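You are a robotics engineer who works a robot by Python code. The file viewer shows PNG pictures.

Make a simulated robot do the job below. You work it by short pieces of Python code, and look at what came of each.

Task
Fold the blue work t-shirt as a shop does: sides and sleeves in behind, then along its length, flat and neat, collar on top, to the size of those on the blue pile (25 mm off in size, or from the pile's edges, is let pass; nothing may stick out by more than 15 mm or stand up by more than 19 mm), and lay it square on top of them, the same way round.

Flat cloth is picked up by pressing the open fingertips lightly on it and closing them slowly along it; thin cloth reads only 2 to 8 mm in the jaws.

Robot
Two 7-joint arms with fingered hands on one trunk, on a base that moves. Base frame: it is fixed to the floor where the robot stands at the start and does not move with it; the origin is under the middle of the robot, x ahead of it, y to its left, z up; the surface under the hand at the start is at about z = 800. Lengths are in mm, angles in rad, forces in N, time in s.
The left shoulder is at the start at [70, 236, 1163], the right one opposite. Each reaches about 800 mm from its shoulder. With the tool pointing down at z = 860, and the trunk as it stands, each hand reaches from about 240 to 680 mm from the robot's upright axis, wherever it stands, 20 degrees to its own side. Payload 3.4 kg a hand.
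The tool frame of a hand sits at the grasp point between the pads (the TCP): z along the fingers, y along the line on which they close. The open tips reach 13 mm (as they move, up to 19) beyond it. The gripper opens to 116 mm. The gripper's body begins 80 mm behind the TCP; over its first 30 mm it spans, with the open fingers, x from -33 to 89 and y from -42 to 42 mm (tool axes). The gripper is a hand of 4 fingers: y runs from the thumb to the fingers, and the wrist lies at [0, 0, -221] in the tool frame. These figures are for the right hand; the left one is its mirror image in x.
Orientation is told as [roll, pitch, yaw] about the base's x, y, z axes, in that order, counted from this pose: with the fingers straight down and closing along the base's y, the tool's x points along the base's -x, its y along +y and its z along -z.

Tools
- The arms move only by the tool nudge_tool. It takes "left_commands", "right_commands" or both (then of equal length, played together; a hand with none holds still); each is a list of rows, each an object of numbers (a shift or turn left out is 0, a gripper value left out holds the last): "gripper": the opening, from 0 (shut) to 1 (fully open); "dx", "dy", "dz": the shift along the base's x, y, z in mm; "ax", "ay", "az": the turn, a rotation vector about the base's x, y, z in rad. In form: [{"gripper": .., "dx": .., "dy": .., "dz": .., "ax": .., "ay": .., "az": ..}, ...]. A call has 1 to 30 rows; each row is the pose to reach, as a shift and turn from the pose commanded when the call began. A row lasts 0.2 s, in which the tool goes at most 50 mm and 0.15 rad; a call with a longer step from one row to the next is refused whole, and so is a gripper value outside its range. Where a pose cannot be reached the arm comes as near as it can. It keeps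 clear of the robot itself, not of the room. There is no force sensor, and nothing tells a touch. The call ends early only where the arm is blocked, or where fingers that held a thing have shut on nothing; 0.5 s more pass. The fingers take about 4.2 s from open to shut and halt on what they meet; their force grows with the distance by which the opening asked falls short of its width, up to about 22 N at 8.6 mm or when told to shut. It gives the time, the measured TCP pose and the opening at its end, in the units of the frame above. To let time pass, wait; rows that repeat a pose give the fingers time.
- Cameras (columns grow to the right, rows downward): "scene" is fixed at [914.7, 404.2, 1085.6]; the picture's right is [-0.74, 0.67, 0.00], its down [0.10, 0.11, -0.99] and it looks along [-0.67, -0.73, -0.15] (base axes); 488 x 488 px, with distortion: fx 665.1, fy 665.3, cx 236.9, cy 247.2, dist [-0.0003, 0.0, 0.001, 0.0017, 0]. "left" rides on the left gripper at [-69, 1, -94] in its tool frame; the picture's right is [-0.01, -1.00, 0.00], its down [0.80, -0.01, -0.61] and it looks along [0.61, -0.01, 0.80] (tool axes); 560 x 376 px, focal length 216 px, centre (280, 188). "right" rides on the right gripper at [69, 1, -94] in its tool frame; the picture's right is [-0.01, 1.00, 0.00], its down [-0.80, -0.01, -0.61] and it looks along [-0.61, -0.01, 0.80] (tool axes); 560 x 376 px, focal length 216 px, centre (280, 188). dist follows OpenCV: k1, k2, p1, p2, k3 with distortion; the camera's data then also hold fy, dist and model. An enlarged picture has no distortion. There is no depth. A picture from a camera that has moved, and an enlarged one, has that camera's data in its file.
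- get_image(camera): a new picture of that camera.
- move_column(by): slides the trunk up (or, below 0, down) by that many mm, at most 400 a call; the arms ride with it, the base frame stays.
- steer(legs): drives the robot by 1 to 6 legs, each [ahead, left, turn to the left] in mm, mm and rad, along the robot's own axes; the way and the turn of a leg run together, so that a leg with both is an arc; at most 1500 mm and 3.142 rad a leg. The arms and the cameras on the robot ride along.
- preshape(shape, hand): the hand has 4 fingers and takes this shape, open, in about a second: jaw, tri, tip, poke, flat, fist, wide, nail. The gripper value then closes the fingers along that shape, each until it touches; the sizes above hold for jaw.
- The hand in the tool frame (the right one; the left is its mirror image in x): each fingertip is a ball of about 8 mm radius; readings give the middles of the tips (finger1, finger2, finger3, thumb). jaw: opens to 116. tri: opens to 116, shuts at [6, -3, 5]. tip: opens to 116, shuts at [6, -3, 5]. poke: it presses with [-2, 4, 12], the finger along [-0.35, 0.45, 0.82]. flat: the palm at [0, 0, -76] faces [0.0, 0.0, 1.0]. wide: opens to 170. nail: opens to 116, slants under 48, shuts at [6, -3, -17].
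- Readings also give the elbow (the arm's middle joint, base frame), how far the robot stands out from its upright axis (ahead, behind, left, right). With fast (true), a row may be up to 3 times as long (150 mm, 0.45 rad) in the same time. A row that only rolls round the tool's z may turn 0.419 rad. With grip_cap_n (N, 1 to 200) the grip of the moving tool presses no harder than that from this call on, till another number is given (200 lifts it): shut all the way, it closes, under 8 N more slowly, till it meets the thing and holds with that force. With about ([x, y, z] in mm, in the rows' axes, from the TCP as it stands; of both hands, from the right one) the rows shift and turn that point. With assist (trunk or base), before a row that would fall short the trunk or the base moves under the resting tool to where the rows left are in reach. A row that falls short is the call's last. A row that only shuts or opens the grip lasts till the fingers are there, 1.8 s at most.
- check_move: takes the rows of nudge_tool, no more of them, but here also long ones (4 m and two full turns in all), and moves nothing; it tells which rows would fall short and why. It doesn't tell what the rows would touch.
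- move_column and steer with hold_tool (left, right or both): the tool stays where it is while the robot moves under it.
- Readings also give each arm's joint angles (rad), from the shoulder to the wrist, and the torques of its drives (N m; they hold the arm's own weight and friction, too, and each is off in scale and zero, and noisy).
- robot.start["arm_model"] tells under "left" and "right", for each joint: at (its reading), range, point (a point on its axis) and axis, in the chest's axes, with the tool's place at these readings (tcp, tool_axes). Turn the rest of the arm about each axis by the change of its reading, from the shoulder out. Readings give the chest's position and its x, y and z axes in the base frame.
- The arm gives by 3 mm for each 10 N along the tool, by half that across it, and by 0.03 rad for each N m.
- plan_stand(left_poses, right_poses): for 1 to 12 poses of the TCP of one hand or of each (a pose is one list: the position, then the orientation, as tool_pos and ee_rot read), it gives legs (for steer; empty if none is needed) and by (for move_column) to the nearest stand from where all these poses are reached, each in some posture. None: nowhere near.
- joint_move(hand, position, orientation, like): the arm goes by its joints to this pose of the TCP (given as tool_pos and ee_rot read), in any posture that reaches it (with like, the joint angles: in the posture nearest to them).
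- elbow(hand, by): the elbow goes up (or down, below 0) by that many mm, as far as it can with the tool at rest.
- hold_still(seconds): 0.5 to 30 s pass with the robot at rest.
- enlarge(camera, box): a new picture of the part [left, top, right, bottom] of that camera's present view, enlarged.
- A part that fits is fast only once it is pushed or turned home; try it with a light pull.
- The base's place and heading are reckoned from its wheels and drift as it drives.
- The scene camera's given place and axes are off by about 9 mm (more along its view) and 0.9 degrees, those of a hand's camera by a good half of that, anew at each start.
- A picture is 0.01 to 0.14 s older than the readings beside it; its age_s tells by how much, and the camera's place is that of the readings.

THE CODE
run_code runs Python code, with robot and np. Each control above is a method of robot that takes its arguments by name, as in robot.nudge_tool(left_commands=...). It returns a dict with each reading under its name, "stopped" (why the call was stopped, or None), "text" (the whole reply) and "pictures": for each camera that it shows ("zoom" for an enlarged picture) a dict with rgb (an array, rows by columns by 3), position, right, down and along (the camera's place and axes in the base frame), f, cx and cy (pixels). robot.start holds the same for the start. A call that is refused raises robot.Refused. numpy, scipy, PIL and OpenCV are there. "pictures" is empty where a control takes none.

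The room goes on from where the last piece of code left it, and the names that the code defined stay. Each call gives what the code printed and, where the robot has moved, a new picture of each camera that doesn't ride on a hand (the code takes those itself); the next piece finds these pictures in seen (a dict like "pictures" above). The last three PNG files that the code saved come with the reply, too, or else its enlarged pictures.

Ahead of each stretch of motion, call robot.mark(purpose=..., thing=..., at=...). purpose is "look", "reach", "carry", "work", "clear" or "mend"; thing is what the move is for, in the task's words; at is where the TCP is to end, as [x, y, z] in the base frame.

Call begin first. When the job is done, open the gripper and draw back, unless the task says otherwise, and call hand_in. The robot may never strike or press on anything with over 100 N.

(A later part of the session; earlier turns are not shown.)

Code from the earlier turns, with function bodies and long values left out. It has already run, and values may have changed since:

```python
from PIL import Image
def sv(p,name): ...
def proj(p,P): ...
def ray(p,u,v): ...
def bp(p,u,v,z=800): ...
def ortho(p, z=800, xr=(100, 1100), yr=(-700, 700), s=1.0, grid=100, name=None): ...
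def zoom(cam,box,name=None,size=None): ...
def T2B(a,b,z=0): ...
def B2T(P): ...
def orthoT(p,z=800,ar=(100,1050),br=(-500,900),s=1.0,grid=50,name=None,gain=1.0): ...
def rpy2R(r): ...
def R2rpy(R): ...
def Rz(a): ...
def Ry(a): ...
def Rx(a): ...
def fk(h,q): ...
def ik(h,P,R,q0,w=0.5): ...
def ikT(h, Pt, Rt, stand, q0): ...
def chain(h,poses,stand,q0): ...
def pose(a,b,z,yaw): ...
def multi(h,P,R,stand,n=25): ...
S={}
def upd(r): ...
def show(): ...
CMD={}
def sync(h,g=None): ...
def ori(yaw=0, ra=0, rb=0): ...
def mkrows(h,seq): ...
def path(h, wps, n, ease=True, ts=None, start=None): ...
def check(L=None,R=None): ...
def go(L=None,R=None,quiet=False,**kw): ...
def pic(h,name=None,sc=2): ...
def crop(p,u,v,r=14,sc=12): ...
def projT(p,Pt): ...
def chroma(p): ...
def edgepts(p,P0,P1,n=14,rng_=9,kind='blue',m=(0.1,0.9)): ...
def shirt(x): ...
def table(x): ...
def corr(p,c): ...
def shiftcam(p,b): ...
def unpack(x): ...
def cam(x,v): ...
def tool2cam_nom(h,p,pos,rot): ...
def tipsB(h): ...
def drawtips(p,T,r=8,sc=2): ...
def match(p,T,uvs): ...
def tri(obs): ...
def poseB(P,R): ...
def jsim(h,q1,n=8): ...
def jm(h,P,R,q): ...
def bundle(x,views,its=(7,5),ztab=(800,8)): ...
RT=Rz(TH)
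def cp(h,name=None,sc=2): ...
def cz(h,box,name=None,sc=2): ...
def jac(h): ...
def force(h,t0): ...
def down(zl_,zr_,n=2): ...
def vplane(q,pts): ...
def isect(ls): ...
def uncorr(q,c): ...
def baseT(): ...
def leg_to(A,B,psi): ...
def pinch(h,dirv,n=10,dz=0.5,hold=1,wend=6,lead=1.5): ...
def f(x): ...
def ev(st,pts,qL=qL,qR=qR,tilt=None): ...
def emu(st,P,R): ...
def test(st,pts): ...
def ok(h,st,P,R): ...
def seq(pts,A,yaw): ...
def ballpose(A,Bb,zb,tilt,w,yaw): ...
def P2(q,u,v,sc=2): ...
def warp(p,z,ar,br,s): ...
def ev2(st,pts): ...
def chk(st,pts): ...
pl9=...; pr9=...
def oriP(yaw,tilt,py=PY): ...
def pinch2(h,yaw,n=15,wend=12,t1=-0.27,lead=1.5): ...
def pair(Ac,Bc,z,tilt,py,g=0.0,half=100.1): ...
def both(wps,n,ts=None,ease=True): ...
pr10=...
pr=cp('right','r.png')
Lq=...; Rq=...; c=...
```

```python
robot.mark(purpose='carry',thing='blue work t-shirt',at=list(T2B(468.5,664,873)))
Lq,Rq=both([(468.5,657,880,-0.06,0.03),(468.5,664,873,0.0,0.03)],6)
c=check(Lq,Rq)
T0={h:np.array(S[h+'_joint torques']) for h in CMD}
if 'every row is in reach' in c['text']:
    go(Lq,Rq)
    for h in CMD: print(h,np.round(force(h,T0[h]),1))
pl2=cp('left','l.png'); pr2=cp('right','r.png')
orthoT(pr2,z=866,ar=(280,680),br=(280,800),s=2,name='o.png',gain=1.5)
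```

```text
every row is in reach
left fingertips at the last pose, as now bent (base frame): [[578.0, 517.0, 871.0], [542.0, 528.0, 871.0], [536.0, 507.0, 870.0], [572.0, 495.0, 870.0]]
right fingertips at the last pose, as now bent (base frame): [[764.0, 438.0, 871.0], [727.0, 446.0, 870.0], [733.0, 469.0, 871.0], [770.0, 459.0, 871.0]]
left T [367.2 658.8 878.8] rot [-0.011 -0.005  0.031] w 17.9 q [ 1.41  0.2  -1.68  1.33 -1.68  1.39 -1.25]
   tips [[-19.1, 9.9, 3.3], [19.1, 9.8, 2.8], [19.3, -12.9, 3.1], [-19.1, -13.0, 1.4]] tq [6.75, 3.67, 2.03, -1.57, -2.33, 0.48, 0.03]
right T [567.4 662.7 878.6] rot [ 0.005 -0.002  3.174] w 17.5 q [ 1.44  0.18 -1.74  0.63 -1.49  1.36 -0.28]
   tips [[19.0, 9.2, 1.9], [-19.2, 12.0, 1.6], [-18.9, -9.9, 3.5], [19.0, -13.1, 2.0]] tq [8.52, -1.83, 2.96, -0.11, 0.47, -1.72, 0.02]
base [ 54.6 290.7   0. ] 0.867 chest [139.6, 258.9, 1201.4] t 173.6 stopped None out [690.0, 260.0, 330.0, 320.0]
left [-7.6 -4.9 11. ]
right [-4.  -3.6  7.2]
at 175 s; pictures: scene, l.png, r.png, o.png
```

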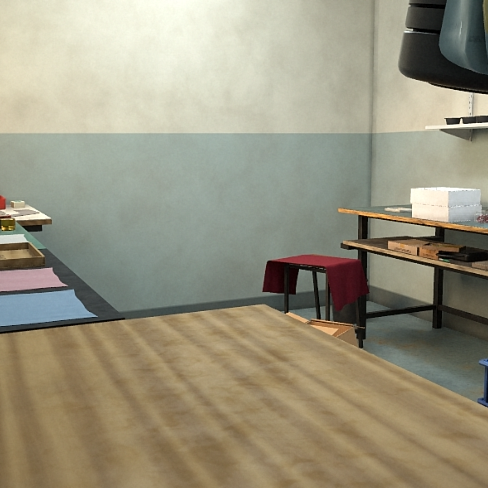

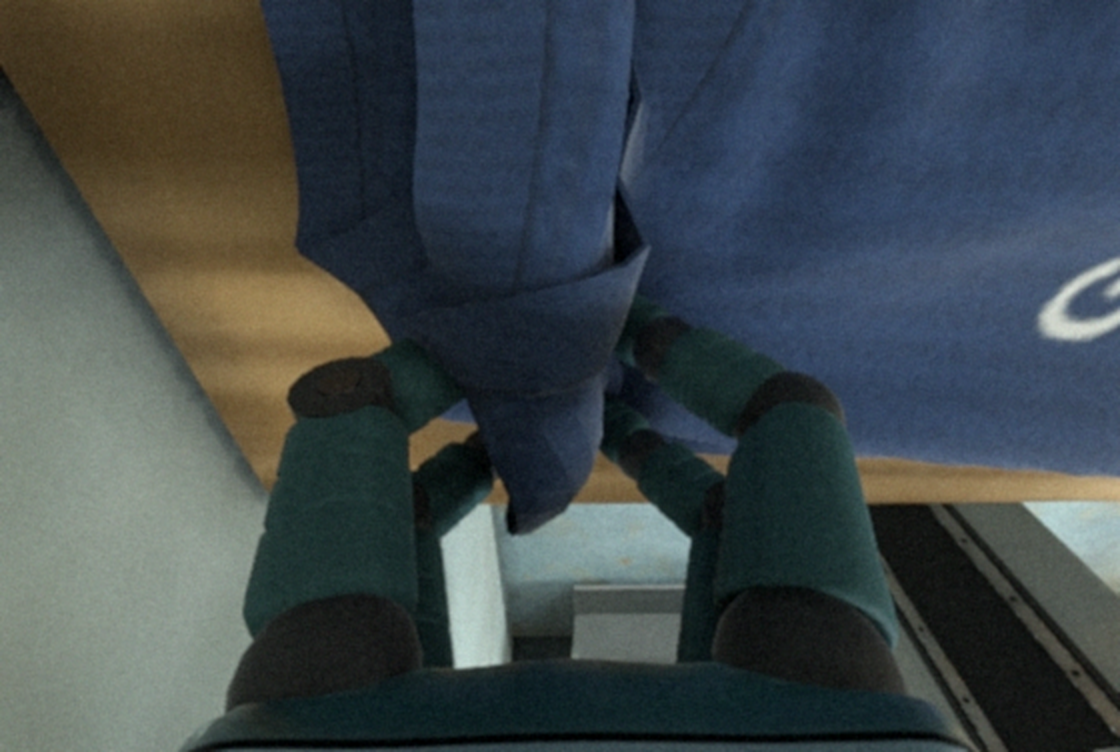

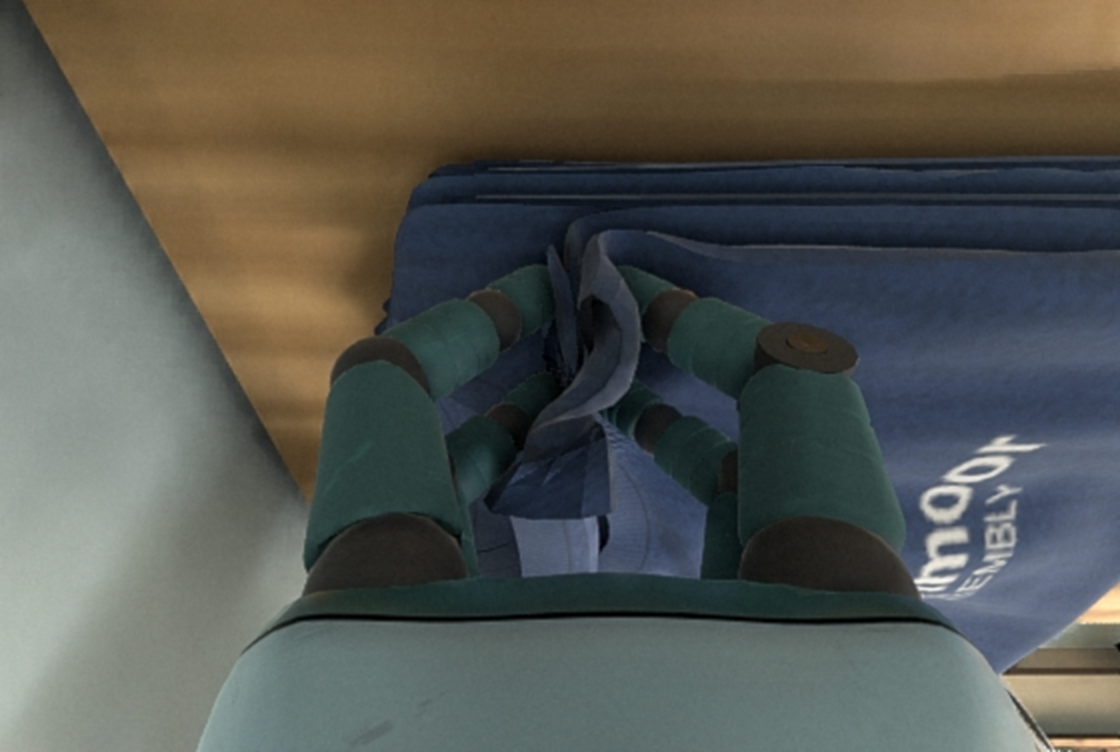

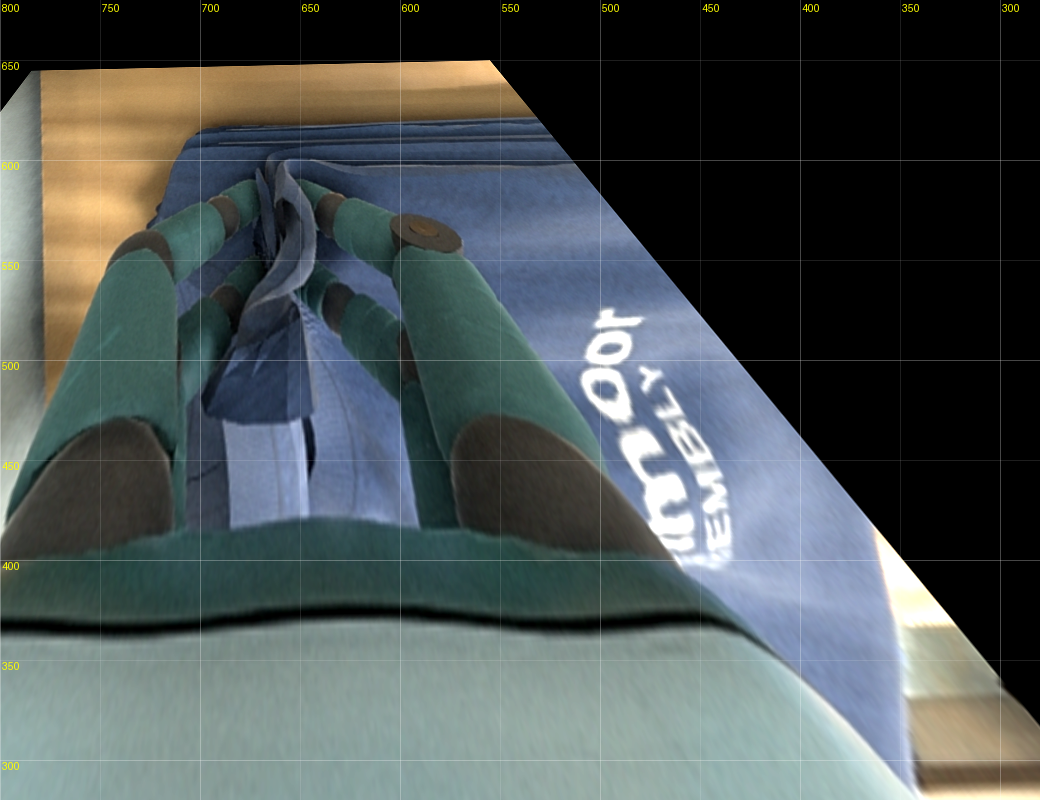

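```python
for k,v in list(globals().items()):
    if isinstance(v,dict) and 'rgb' in v and 'position' in v:
        print(k,v['rgb'].shape,np.round(RT.T@np.array(v['position']),0),np.round(RT.T@np.array(v['along']),2),round(float(v['f']),0))
def hitA(q,u,v,A,sc=2):
    d=RT.T@ray(q,u/sc-.5,v/sc-.5); o=RT.T@q['position']; return o+d*(A-o[0])/d[0]
def hitZ(q,u,v,z,sc=2):
    d=RT.T@ray(q,u/sc-.5,v/sc-.5); o=RT.T@q['position']; return o+d*(z-o[2])/d[2]
for A in (325,335,345): print('near shoulder corner',np.round(hitA(pl2,513,532,A),0))
for A in (590,597,603): print('far shoulder corner',np.round(hitA(pr2,583,300,A),0))
for z in (866,872,878,884): print(z,'r',np.round(hitZ(pr2,1042,444,z),0),'G',np.round(hitZ(pl2,1040,325,z),0),'corner',np.round(hitZ(pr2,1003,672,z),0),np.round(hitZ(pr2,1118,588,z),0))
```

```text
pl (376, 560, 3) [441. 662. 978.] [-0.61 -0.13 -0.78] 216.0
pr (376, 560, 3) [639. 668. 986.] [-0.6  -0.1  -0.79] 216.0
ps (488, 488, 3) [ 741.  672. 1086.] [-0.4  -0.9  -0.15] 665.0
z1 (376, 560, 3) [ 752.  268. 1069.] [-0.61  0.01 -0.79] 360.0
z2 (376, 560, 3) [ 752.  259. 1080.] [-0.61  0.01 -0.8 ] 579.0
z3 (376, 560, 3) [ 759.  -14. 1152.] [-0.61  0.01 -0.79] 324.0
z4 (376, 560, 3) [ 365. -225. 1211.] [ 0.58  0.19 -0.8 ] 624.0
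pl1 (376, 560, 3) [ 603.  114. 1202.] [-0.61 -0.01 -0.79] 216.0
pr1 (376, 560, 3) [ 296. -320. 1211.] [ 0.61  0.01 -0.8 ] 216.0
q4 (376, 560, 3) [ 251. -226.  924.] [ 0.01  0.61 -0.79] 216.0
q (376, 560, 3) [ 140. -514.  993.] [ 0.47  0.39 -0.79] 216.0
pl2 (376, 560, 3) [442. 665. 975.] [-0.61 -0.04 -0.79] 216.0
a (376, 560, 3) [441. 662. 978.] [-0.61 -0.13 -0.78] 216.0
zl (376, 560, 3) [ 445.  238. 1135.] [-0.01  0.6  -0.8 ] 402.0
zr (376, 560, 3) [ 296. -320. 1211.] [ 0.61  0.01 -0.8 ] 402.0
pr2 (376, 560, 3) [640. 670. 983.] [-0.61 -0.01 -0.79] 216.0
pr3 (376, 560, 3) [ 278. -225.  945.] [-0.    0.61 -0.8 ] 216.0
pl4 (376, 560, 3) [360. 264. 915.] [-0.01  0.61 -0.79] 216.0
pr4 (376, 560, 3) [ 251. -226.  922.] [ 0.01  0.61 -0.79] 216.0
zs (488, 488, 3) [ 747.  668. 1087.] [-0.4  -0.91 -0.15] 1082.0
b (376, 560, 3) [639. 668. 986.] [-0.6  -0.1  -0.79] 216.0
q2 (376, 560, 3) [ 447.  232. 1137.] [-0.02  0.61 -0.79] 216.0
q3 (376, 560, 3) [ 283. -228.  955.] [-0.    0.61 -0.8 ] 216.0
ql (376, 560, 3) [ 610.  116. 1203.] [-0.61 -0.02 -0.79] 216.0
pl4r (376, 560, 3) [358. 270. 916.] [-0.    0.61 -0.79] 216.0
pr4r (376, 560, 3) [ 246. -223.  914.] [ 0.01  0.61 -0.79] 216.0
pl5 (376, 560, 3) [ 732.  239. 1105.] [-0.01  0.61 -0.79] 216.0
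pr5 (376, 560, 3) [ 775. -225. 1115.] [ 0.01  0.61 -0.79] 216.0
zl5 (376, 560, 3) [ 732.  239. 1105.] [-0.01  0.61 -0.79] 477.0
qs_ (488, 488, 3) [ 747.  668. 1087.] [-0.4  -0.91 -0.15] 665.0
z (376, 560, 3) [639. 668. 986.] [-0.6  -0.1  -0.79] 368.0
pr7 (376, 560, 3) [ 752.  259. 1080.] [-0.61  0.01 -0.8 ] 216.0
pl7 (376, 560, 3) [ 552.  258. 1071.] [-0.61 -0.01 -0.79] 216.0
ps7 (488, 488, 3) [ 747.  668. 1087.] [-0.4  -0.91 -0.15] 854.0
pl8 (376, 560, 3) [ 548.  266. 1061.] [-0.61 -0.01 -0.79] 216.0
pr8 (376, 560, 3) [ 752.  268. 1069.] [-0.61  0.01 -0.79] 216.0
ps8 (488, 488, 3) [ 747.  668. 1087.] [-0.4  -0.91 -0.15] 854.0
pl9 (376, 560, 3) [ 548.  269. 1061.] [-0.61 -0.02 -0.79] 216.0
pr9 (376, 560, 3) [ 752.  271. 1069.] [-0.61  0.01 -0.79] 216.0
pl10 (376, 560, 3) [ 449.  398. 1190.] [-0.61 -0.18 -0.77] 216.0
pr10 (376, 560, 3) [ 647.  402. 1198.] [-0.61 -0.16 -0.78] 216.0
near shoulder corner [325. 674. 900.]
near shoulder corner [335. 673. 906.]
near shoulder corner [345. 672. 913.]
far shoulder corner [590. 663. 886.]
far shoulder corner [597. 664. 900.]
far shoulder corner [603. 665. 911.]
866 r [522. 480. 866.] G [381. 516. 866.] corner [290. 344. 866.] [412. 359. 866.]
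872 r [528. 490. 872.] G [384. 524. 872.] corner [308. 360. 872.] [423. 375. 872.]
878 r [534. 500. 878.] G [388. 532. 878.] corner [326. 377. 878.] [435. 391. 878.]
884 r [540. 509. 884.] G [391. 541. 884.] corner [344. 394. 884.] [447. 407. 884.]
at 175 s; pictures: none, as the robot has not moved
```

```python
a1=orthoT(pl9,z=822,ar=(250,640),br=(-100,400),s=2,gain=1.4); a2=orthoT(pr9,z=822,ar=(250,640),br=(-100,400),s=2,gain=1.4)
a1.save('a1.png'); a2.save('a2.png')
a3=orthoT(pr10,z=852,ar=(250,680),br=(300,800),s=2,gain=1.4,name='a3.png')
```

```text
at 175 s; pictures: a1.png, a2.png, a3.png
```

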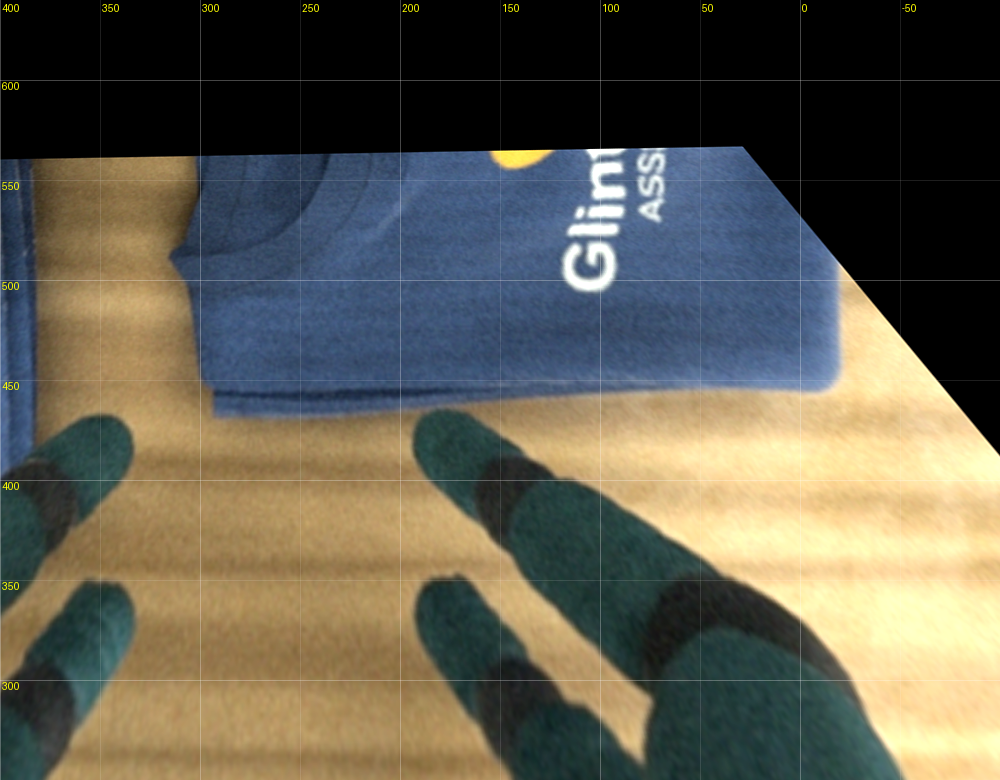

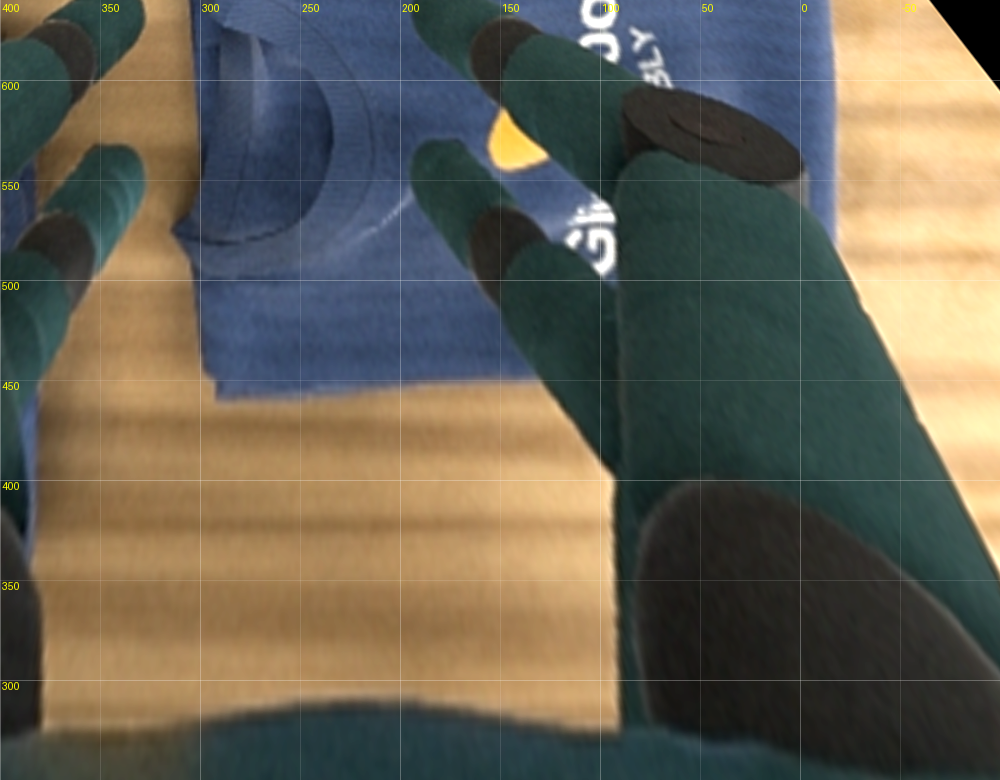

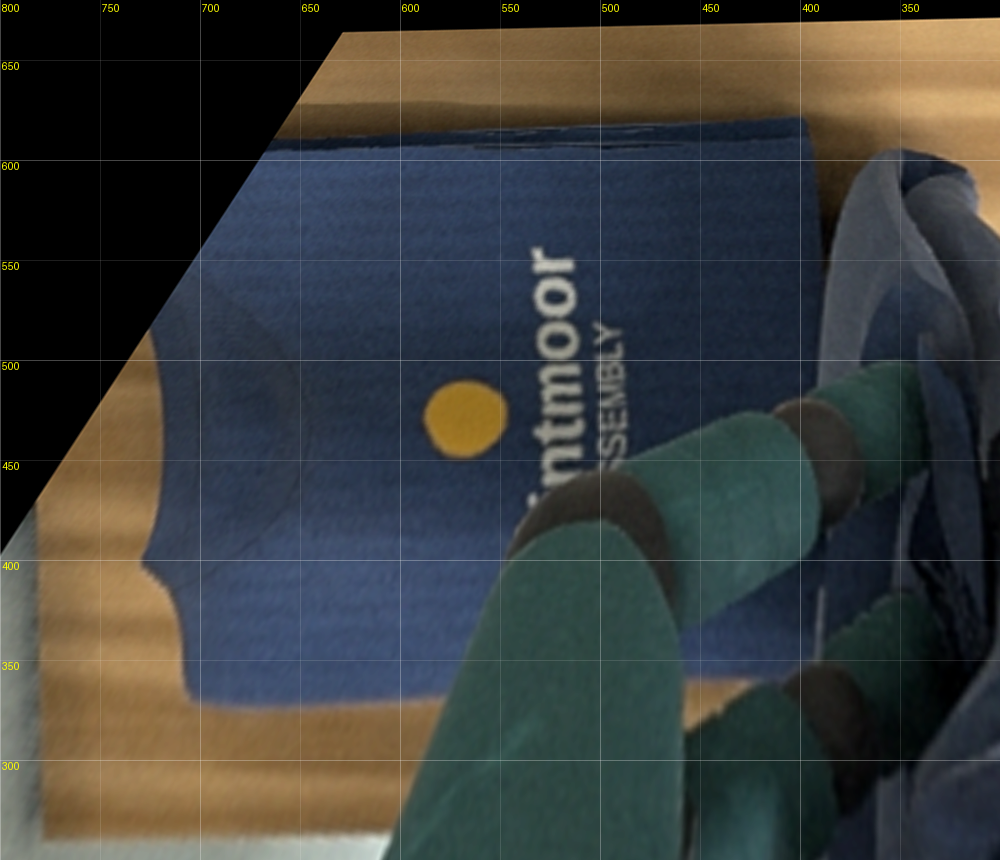

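```python
def bp2(Al,Ar,Bb,zb,tilt,w,dB=5):
    return ballpose(Al,Bb,zb,tilt,w,0.03), ballpose(Ar,Bb+dB,zb,tilt,w,np.pi+0.03)
w=[bp2(367.3,567.6,644,879.5,0.03,34),bp2(367,567.4,652,882,0.2,56),bp2(366.3,566.8,680,882,0.36,70),bp2(365.5,566,708,881,0.45,70),bp2(365,565.5,724,890,0.45,70)]
ts=[4,8,12,16,19]
Lq=path('left',[x[0] for x in w],19,ease=False,ts=ts); Rq=path('right',[x[1] for x in w],19,ease=False,ts=ts)
# let the jaws start to open at once
for Q in (Lq,Rq):
    for i,g in zip(range(3),(0.2,0.24,0.27)): Q[i]=(Q[i][0],Q[i][1],g)
for p in Lq: print(np.round(p[0],1),round(p[2]*116))
c=check(Lq,Rq)
```

```text
[368.  663.2 876.4] 23
[367.7 664.6 879.6] 28
[367.5 666.6 882.5] 31
[367.3 668.8 885.2] 34
[367.2 671.8 887.7] 40
[367.1 675.9 889.9] 45
[367.1 680.8 892. ] 50
[367.  686.3 894.1] 56
[366.9 693.2 896.3] 60
[366.7 701.6 898.5] 63
[366.5 710.5 900.5] 66
[366.3 718.5 901.8] 70
[366.1 725.5 902.5] 70
[365.9 732.2 903. ] 70
[365.7 738.5 903.4] 70
[365.5 744.5 904.2] 70
[365.3 750.2 906.1] 70
[365.2 755.5 909.3] 70
[365.  760.5 913.2] 70
every row is in reach
left fingertips at the last pose, as now bent (base frame): [[607.0, 612.0, 915.0], [570.0, 623.0, 914.0], [564.0, 603.0, 904.0], [600.0, 592.0, 906.0]]
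right fingertips at the last pose, as now bent (base frame): [[793.0, 536.0, 907.0], [756.0, 545.0, 906.0], [762.0, 565.0, 914.0], [799.0, 555.0, 917.0]]
at 179 s; pictures: scene
```

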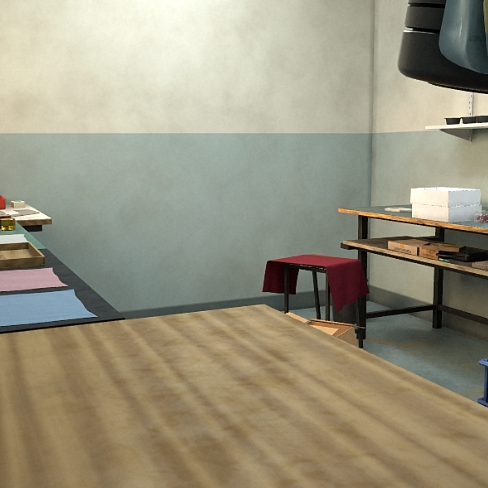

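```python
robot.mark(purpose='work',thing='blue work t-shirt (lay the collar end flat)',at=list(T2B(465,763,913)))
go(Lq[:8],Rq[:8])
for h in CMD: print(h,np.round(force(h,T0[h]),1))
pl11=cp('left','l.png'); pr11=cp('right','r.png')
```

```text
left T [365.8 687.1 894.3] rot [ 0.194 -0.011  0.031] w 56.2 q [ 1.49  0.2  -1.74  1.42 -1.81  1.44 -1.14]
   tips [[-19.2, 36.0, 5.0], [18.8, 36.9, 4.3], [19.1, -36.0, 5.4], [-18.0, -36.7, 4.8]] tq [9.36, 0.81, 7.68, 0.44, -0.39, 0.09, 0.1]
right T [566.5 692.3 894. ] rot [-0.197  0.003  3.172] w 55.9 q [ 1.47  0.33 -1.7   0.89 -1.52  1.18 -0.18]
   tips [[19.1, 35.8, 5.4], [-19.3, 36.2, 4.5], [-19.3, -36.1, 4.9], [19.0, -36.9, 5.1]] tq [11.7, 0.34, 4.74, -0.05, 0.03, -0.33, -0.02]
base [ 54.6 290.8   0. ] 0.867 chest [143.8, 263.0, 1201.2] t 181.7 stopped None out [700.0, 260.0, 330.0, 370.0]
left [-1.  -0.3 -1.9]
right [ 1.4  0.6 -2.7]
at 183 s; pictures: scene, l.png, r.png
```

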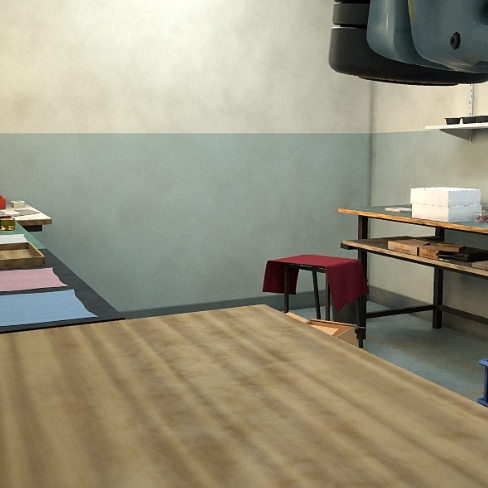

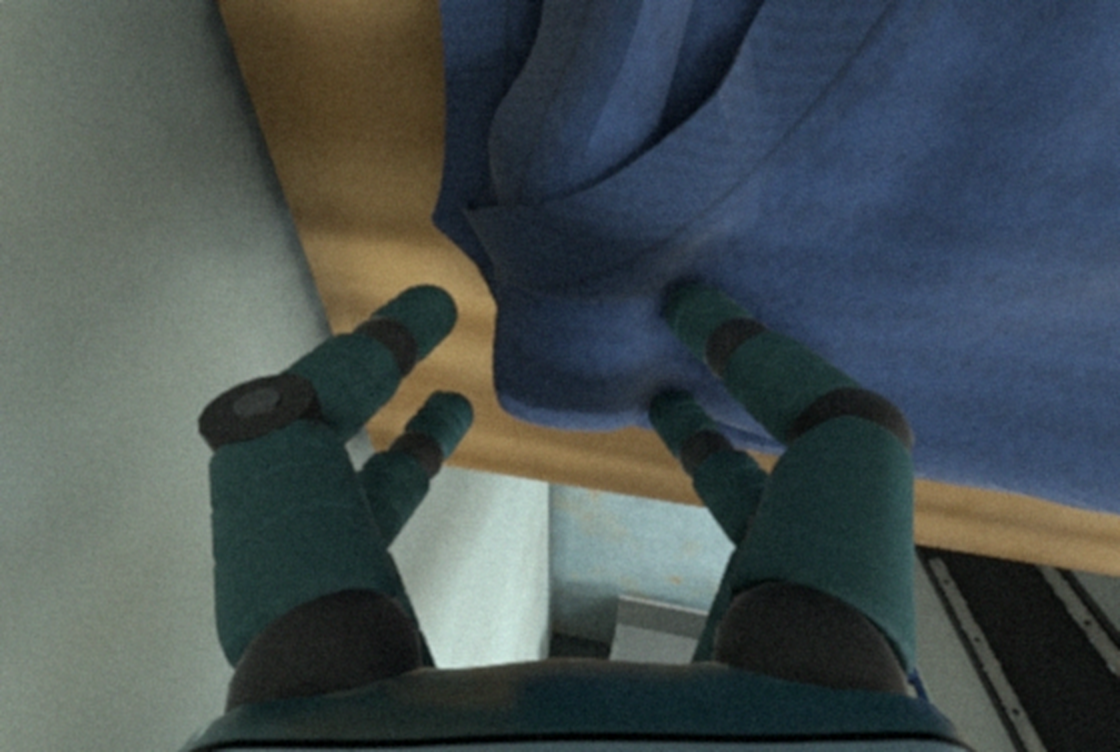

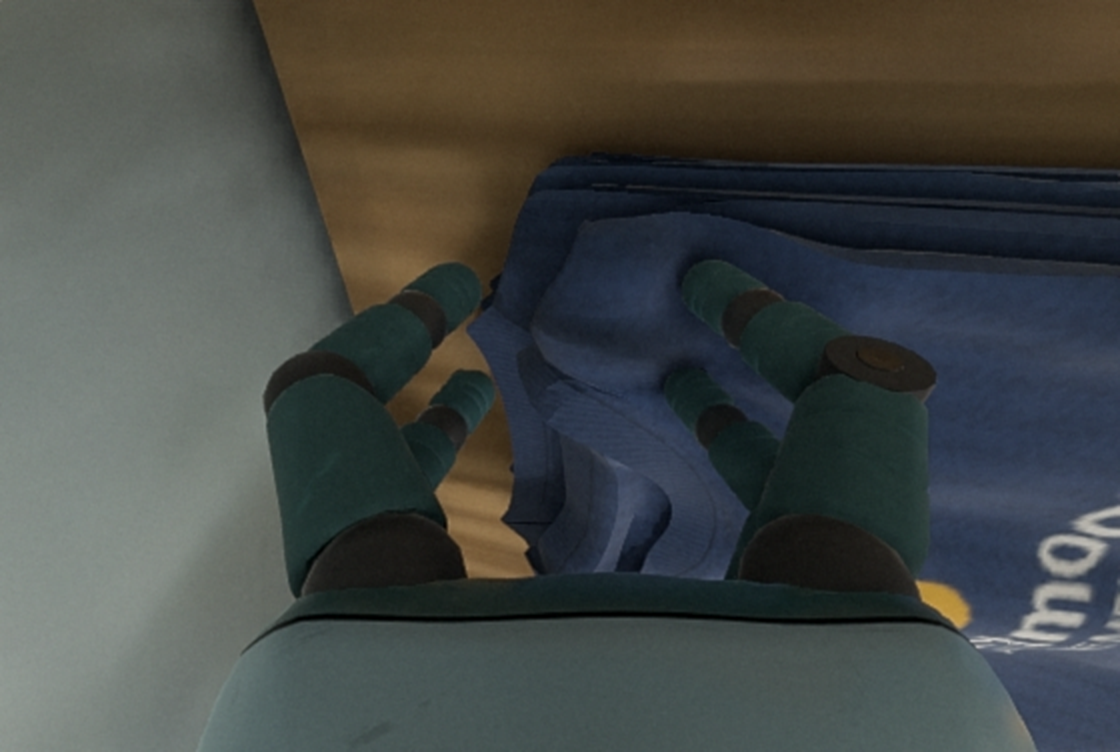

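```python
orthoT(pr11,z=872,ar=(380,660),br=(480,780),s=3,name='o.png',gain=1.7)
orthoT(pl11,z=872,ar=(280,480),br=(480,780),s=3,name='o2.png',gain=1.7)
z=cz('right',[220,60,400,300],'z.png',sc=2)
```

```text
at 186 s; pictures: o.png, o2.png, z.png
```

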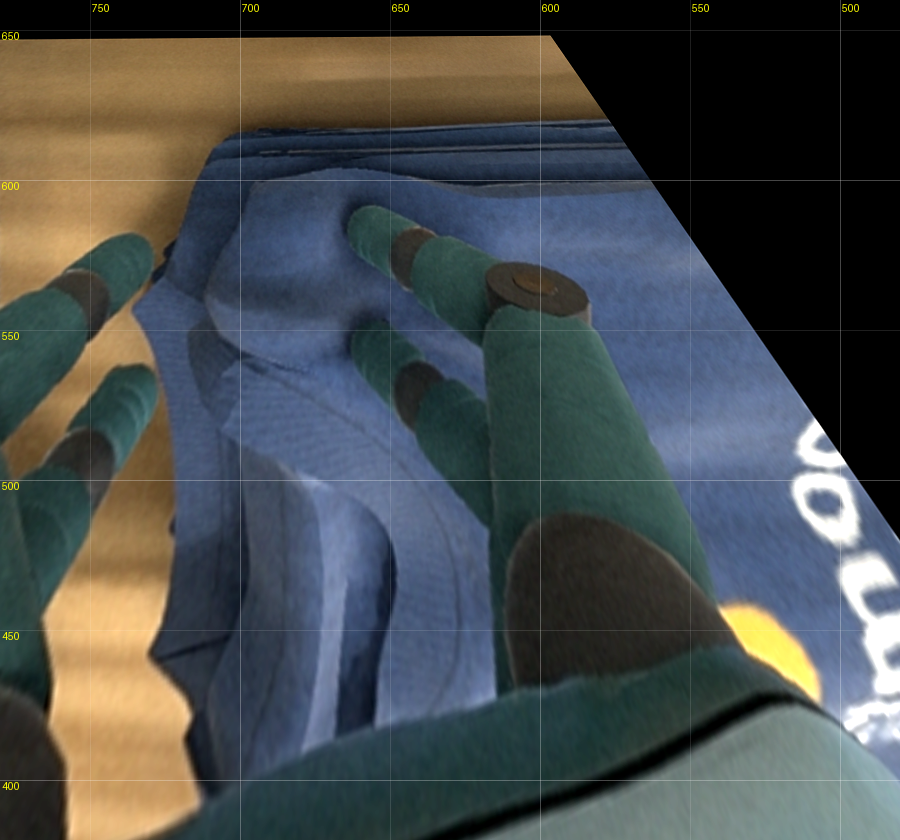

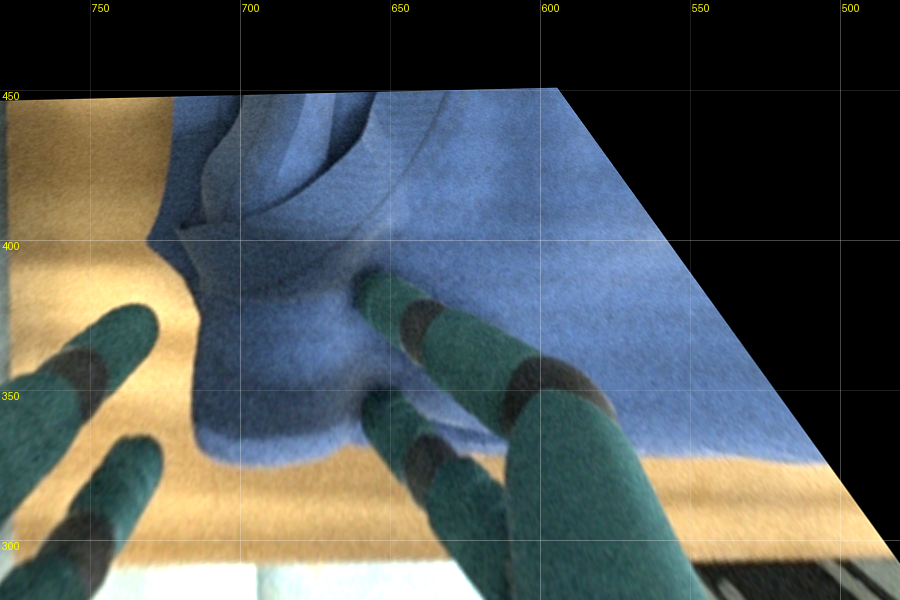

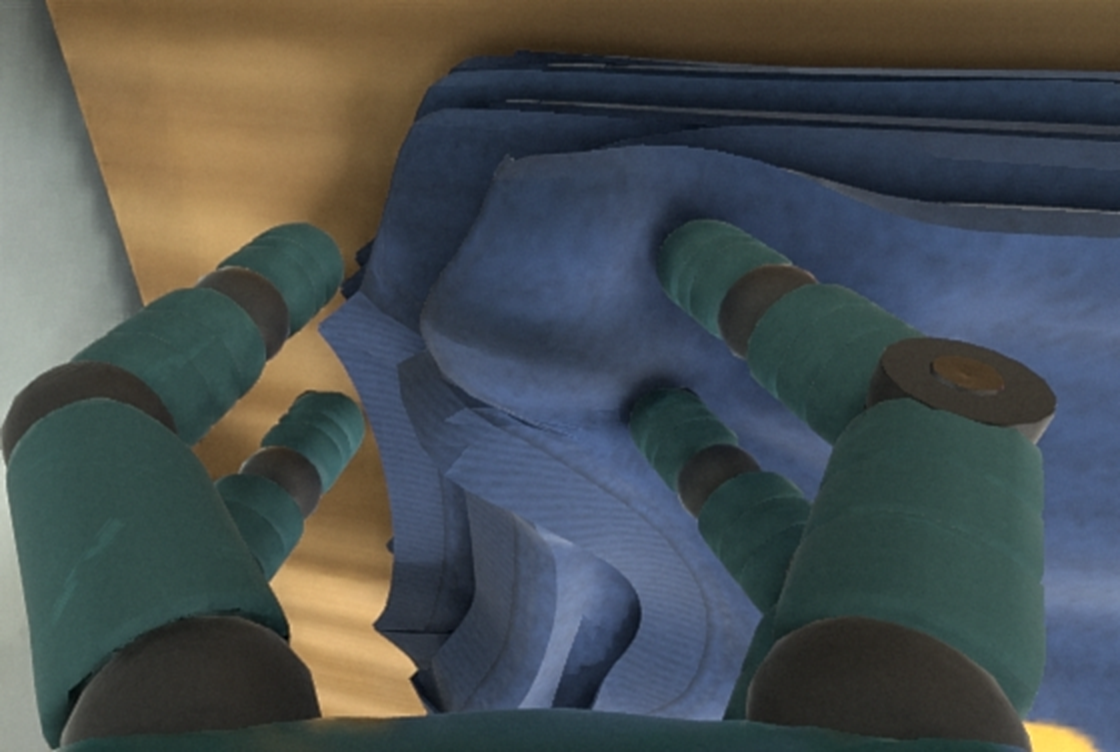

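```python
w=[bp2(366.3,570,678,882,0.36,66),bp2(365.5,573,702,881,0.45,70),bp2(365,574,716,892,0.45,70)]
ts=[4,8,11]
Lq=path('left',[x[0] for x in w],11,ease=False,ts=ts); Rq=path('right',[x[1] for x in w],11,ease=False,ts=ts)
c=check(Lq,Rq)
if 'every row is in reach' in c['text']: go(Lq,Rq)
pl12=cp('left','l.png'); pr12=cp('right','r.png')
orthoT(pr12,z=872,ar=(380,660),br=(480,780),s=3,name='o.png',gain=1.7)
```

```text
every row is in reach
left fingertips at the last pose, as now bent (base frame): [[611.0, 628.0, 926.0], [575.0, 639.0, 926.0], [556.0, 577.0, 895.0], [592.0, 566.0, 895.0]]
right fingertips at the last pose, as now bent (base frame): [[792.0, 505.0, 895.0], [756.0, 516.0, 895.0], [775.0, 578.0, 926.0], [811.0, 567.0, 927.0]]
left T [364.  752.8 914.9] rot [ 0.447 -0.012  0.028] w 69.5 q [ 1.57  0.19 -1.84  1.4  -1.95  1.47 -1.13]
   tips [[-18.8, 43.5, 5.0], [18.5, 42.7, 4.7], [18.6, -43.0, 5.3], [-17.3, -43.5, 4.4]] tq [9.97, -0.1, 7.7, -0.45, -0.48, 0.08, 0.09]
right T [573.  758.5 915.6] rot [-0.449  0.01   3.17 ] w 69.9 q [ 1.43  0.24 -1.61  0.73 -1.5   0.98 -0.28]
   tips [[18.7, 43.1, 5.0], [-18.9, 43.8, 4.8], [-19.4, -42.9, 4.8], [18.4, -42.9, 4.4]] tq [12.89, 0.27, 4.57, 0.17, 0.14, -0.41, -0.03]
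base [ 54.6 290.8   0. ] 0.867 chest [143.9, 263.3, 1201.2] t 193.7 stopped None out [750.0, 260.0, 330.0, 340.0]
at 194 s; pictures: scene, l.png, r.png, o.png
```

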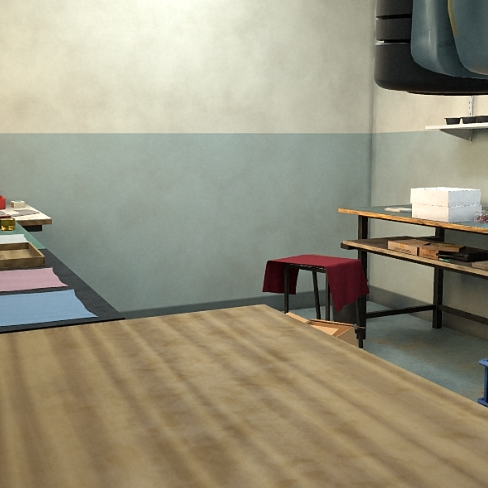

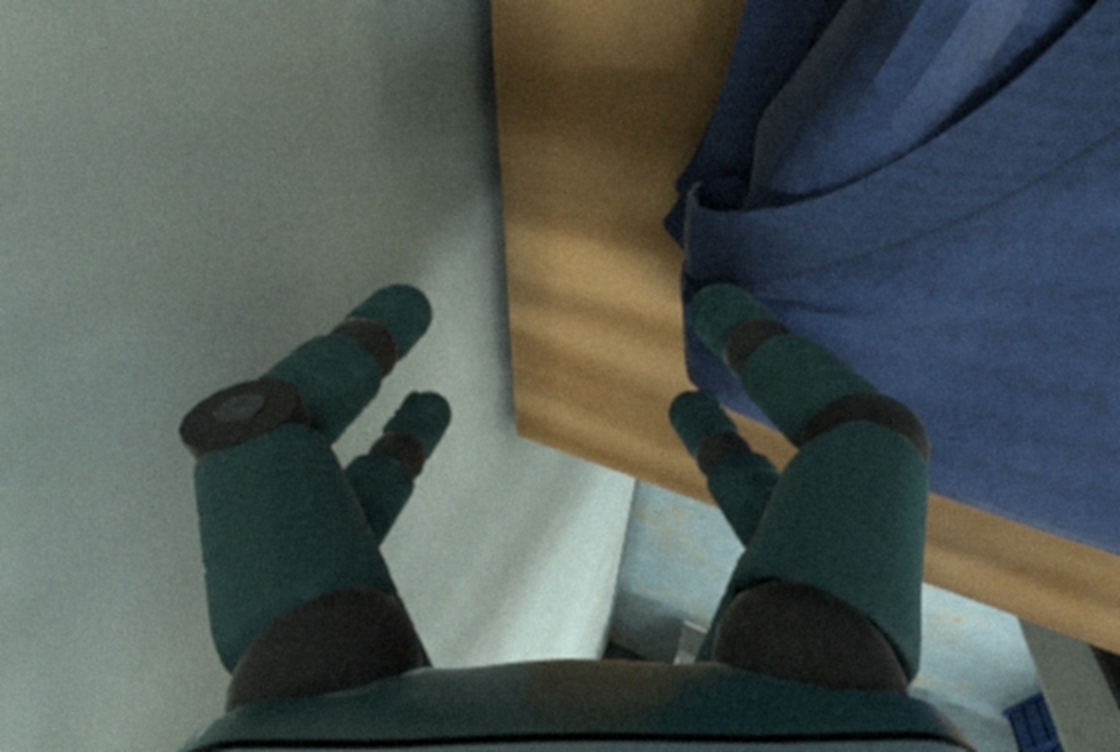

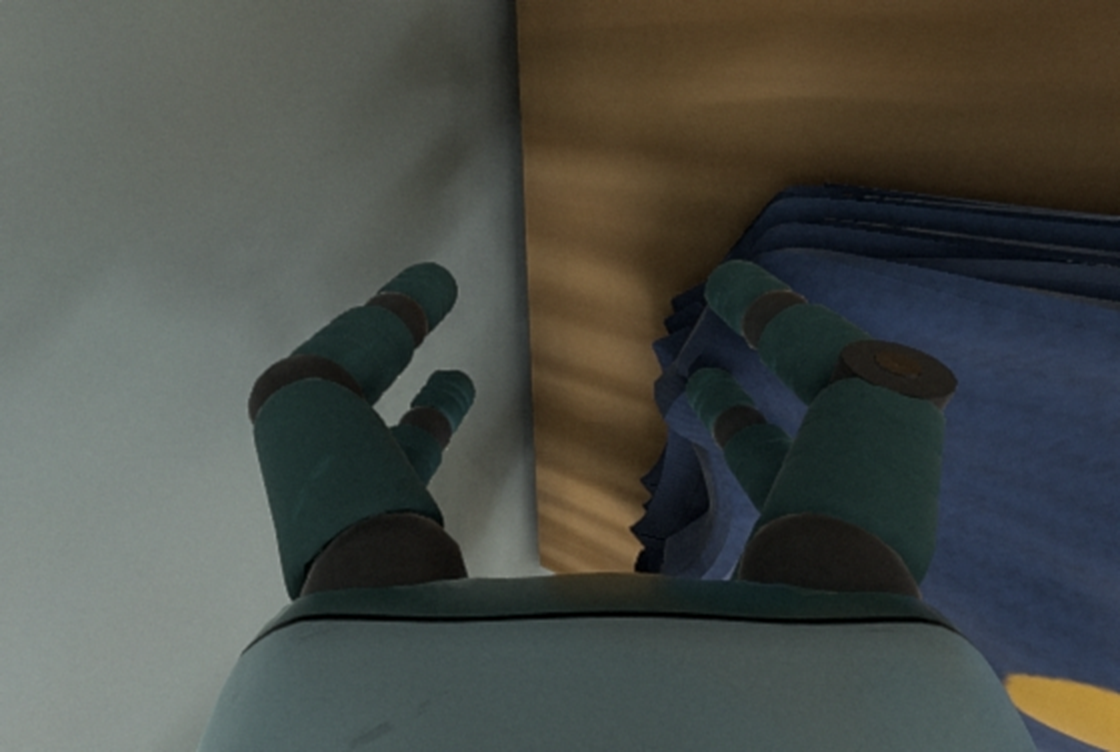

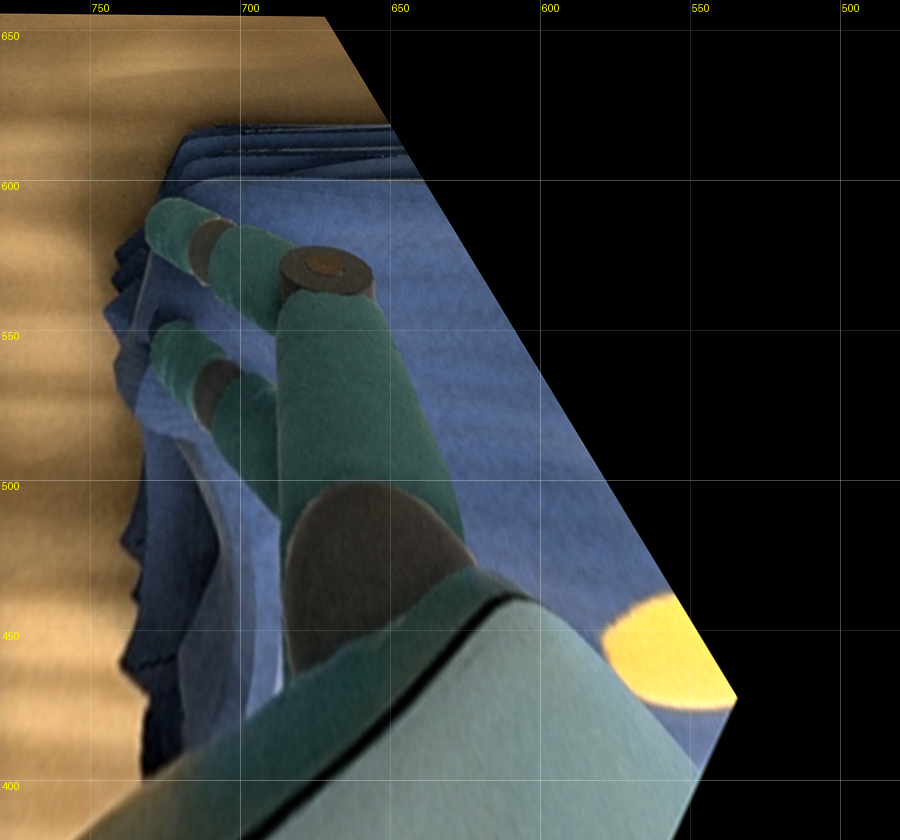

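```python
robot.mark(purpose='reach',thing='blue work t-shirt (bulge under the print)',at=list(T2B(470,560,1040)))
Lq=path('left',[(np.array([368,745,965]),ori(0.03,0.4),0.7),(np.array([385,650,1030]),ori(0.03,0.2),0.9),(np.array([400,560,1040]),ori(0.03,0.05),1.0)],12,ts=[3,8,12])
Rq=path('right',[(np.array([571,748,965]),ori(np.pi+0.03,0.42),0.7),(np.array([570,650,1030]),ori(np.pi+0.03,0.22),0.9),(np.array([572,560,1040]),ori(np.pi+0.03,0.05),1.0)],12,ts=[3,8,12])
c=check(Lq,Rq)
```

```text
every row is in reach
left fingertips at the last pose, as now bent (base frame): [[586.0, 442.0, 1037.0], [550.0, 453.0, 1037.0], [525.0, 371.0, 1033.0], [560.0, 360.0, 1033.0]]
right fingertips at the last pose, as now bent (base frame): [[725.0, 306.0, 1033.0], [688.0, 316.0, 1033.0], [713.0, 399.0, 1037.0], [749.0, 388.0, 1037.0]]
at 194 s; pictures: scene
```

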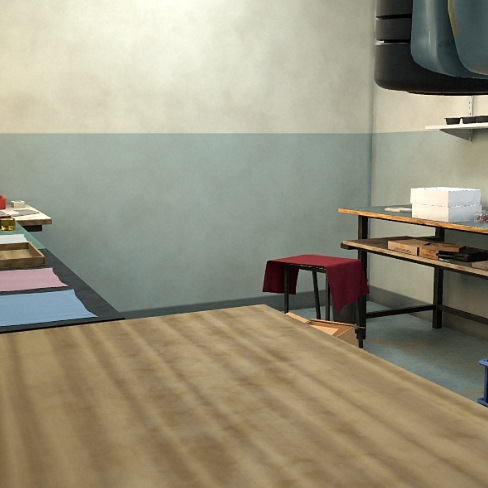

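```python
go(Lq[:7],Rq[:7],quiet=True)
pl13=cp('left'); pr13=cp('right')
go(Lq[7:],Rq[7:])
pl14=cp('left','l.png'); pr14=cp('right','r.png')
o1=orthoT(pr14,z=872,ar=(280,660),br=(340,780),s=2,gain=1.6); o2=orthoT(pl14,z=872,ar=(280,660),br=(340,780),s=2,gain=1.6)
im=Image.new('RGB',(o1.width*2,o1.height)); im.paste(o1,(0,0)); im.paste(o2,(o1.width,0)); im.save('o.png')
```

```text
left T [ 399.4  560.4 1039.5] rot [ 0.047 -0.002  0.03 ] w 115.9 q [ 1.68 -0.04 -1.5   1.36 -1.52  1.68 -1.  ]
   tips [[-19.4, 66.3, 4.3], [18.6, 65.9, 4.6], [18.8, -65.2, 5.3], [-17.6, -66.4, 4.2]] tq [8.99, 0.65, 8.14, 0.02, -0.12, 0.0, 0.07]
right T [ 571.7  560.6 1040.3] rot [-0.049  0.002  3.168] w 115.9 q [ 1.79  0.76 -1.69  1.48 -1.42  1.57 -0.02]
   tips [[19.6, 65.8, 3.5], [-19.2, 66.3, 4.7], [-18.9, -65.9, 4.7], [19.3, -65.7, 4.5]] tq [9.76, -0.92, 6.26, -1.19, 0.1, 0.04, -0.07]
base [ 54.6 290.8   0. ] 0.867 chest [143.9, 262.3, 1201.1] t 197.1 stopped None out [620.0, 260.0, 290.0, 470.0]
at 197 s; pictures: scene, l.png, r.png, o.png
```

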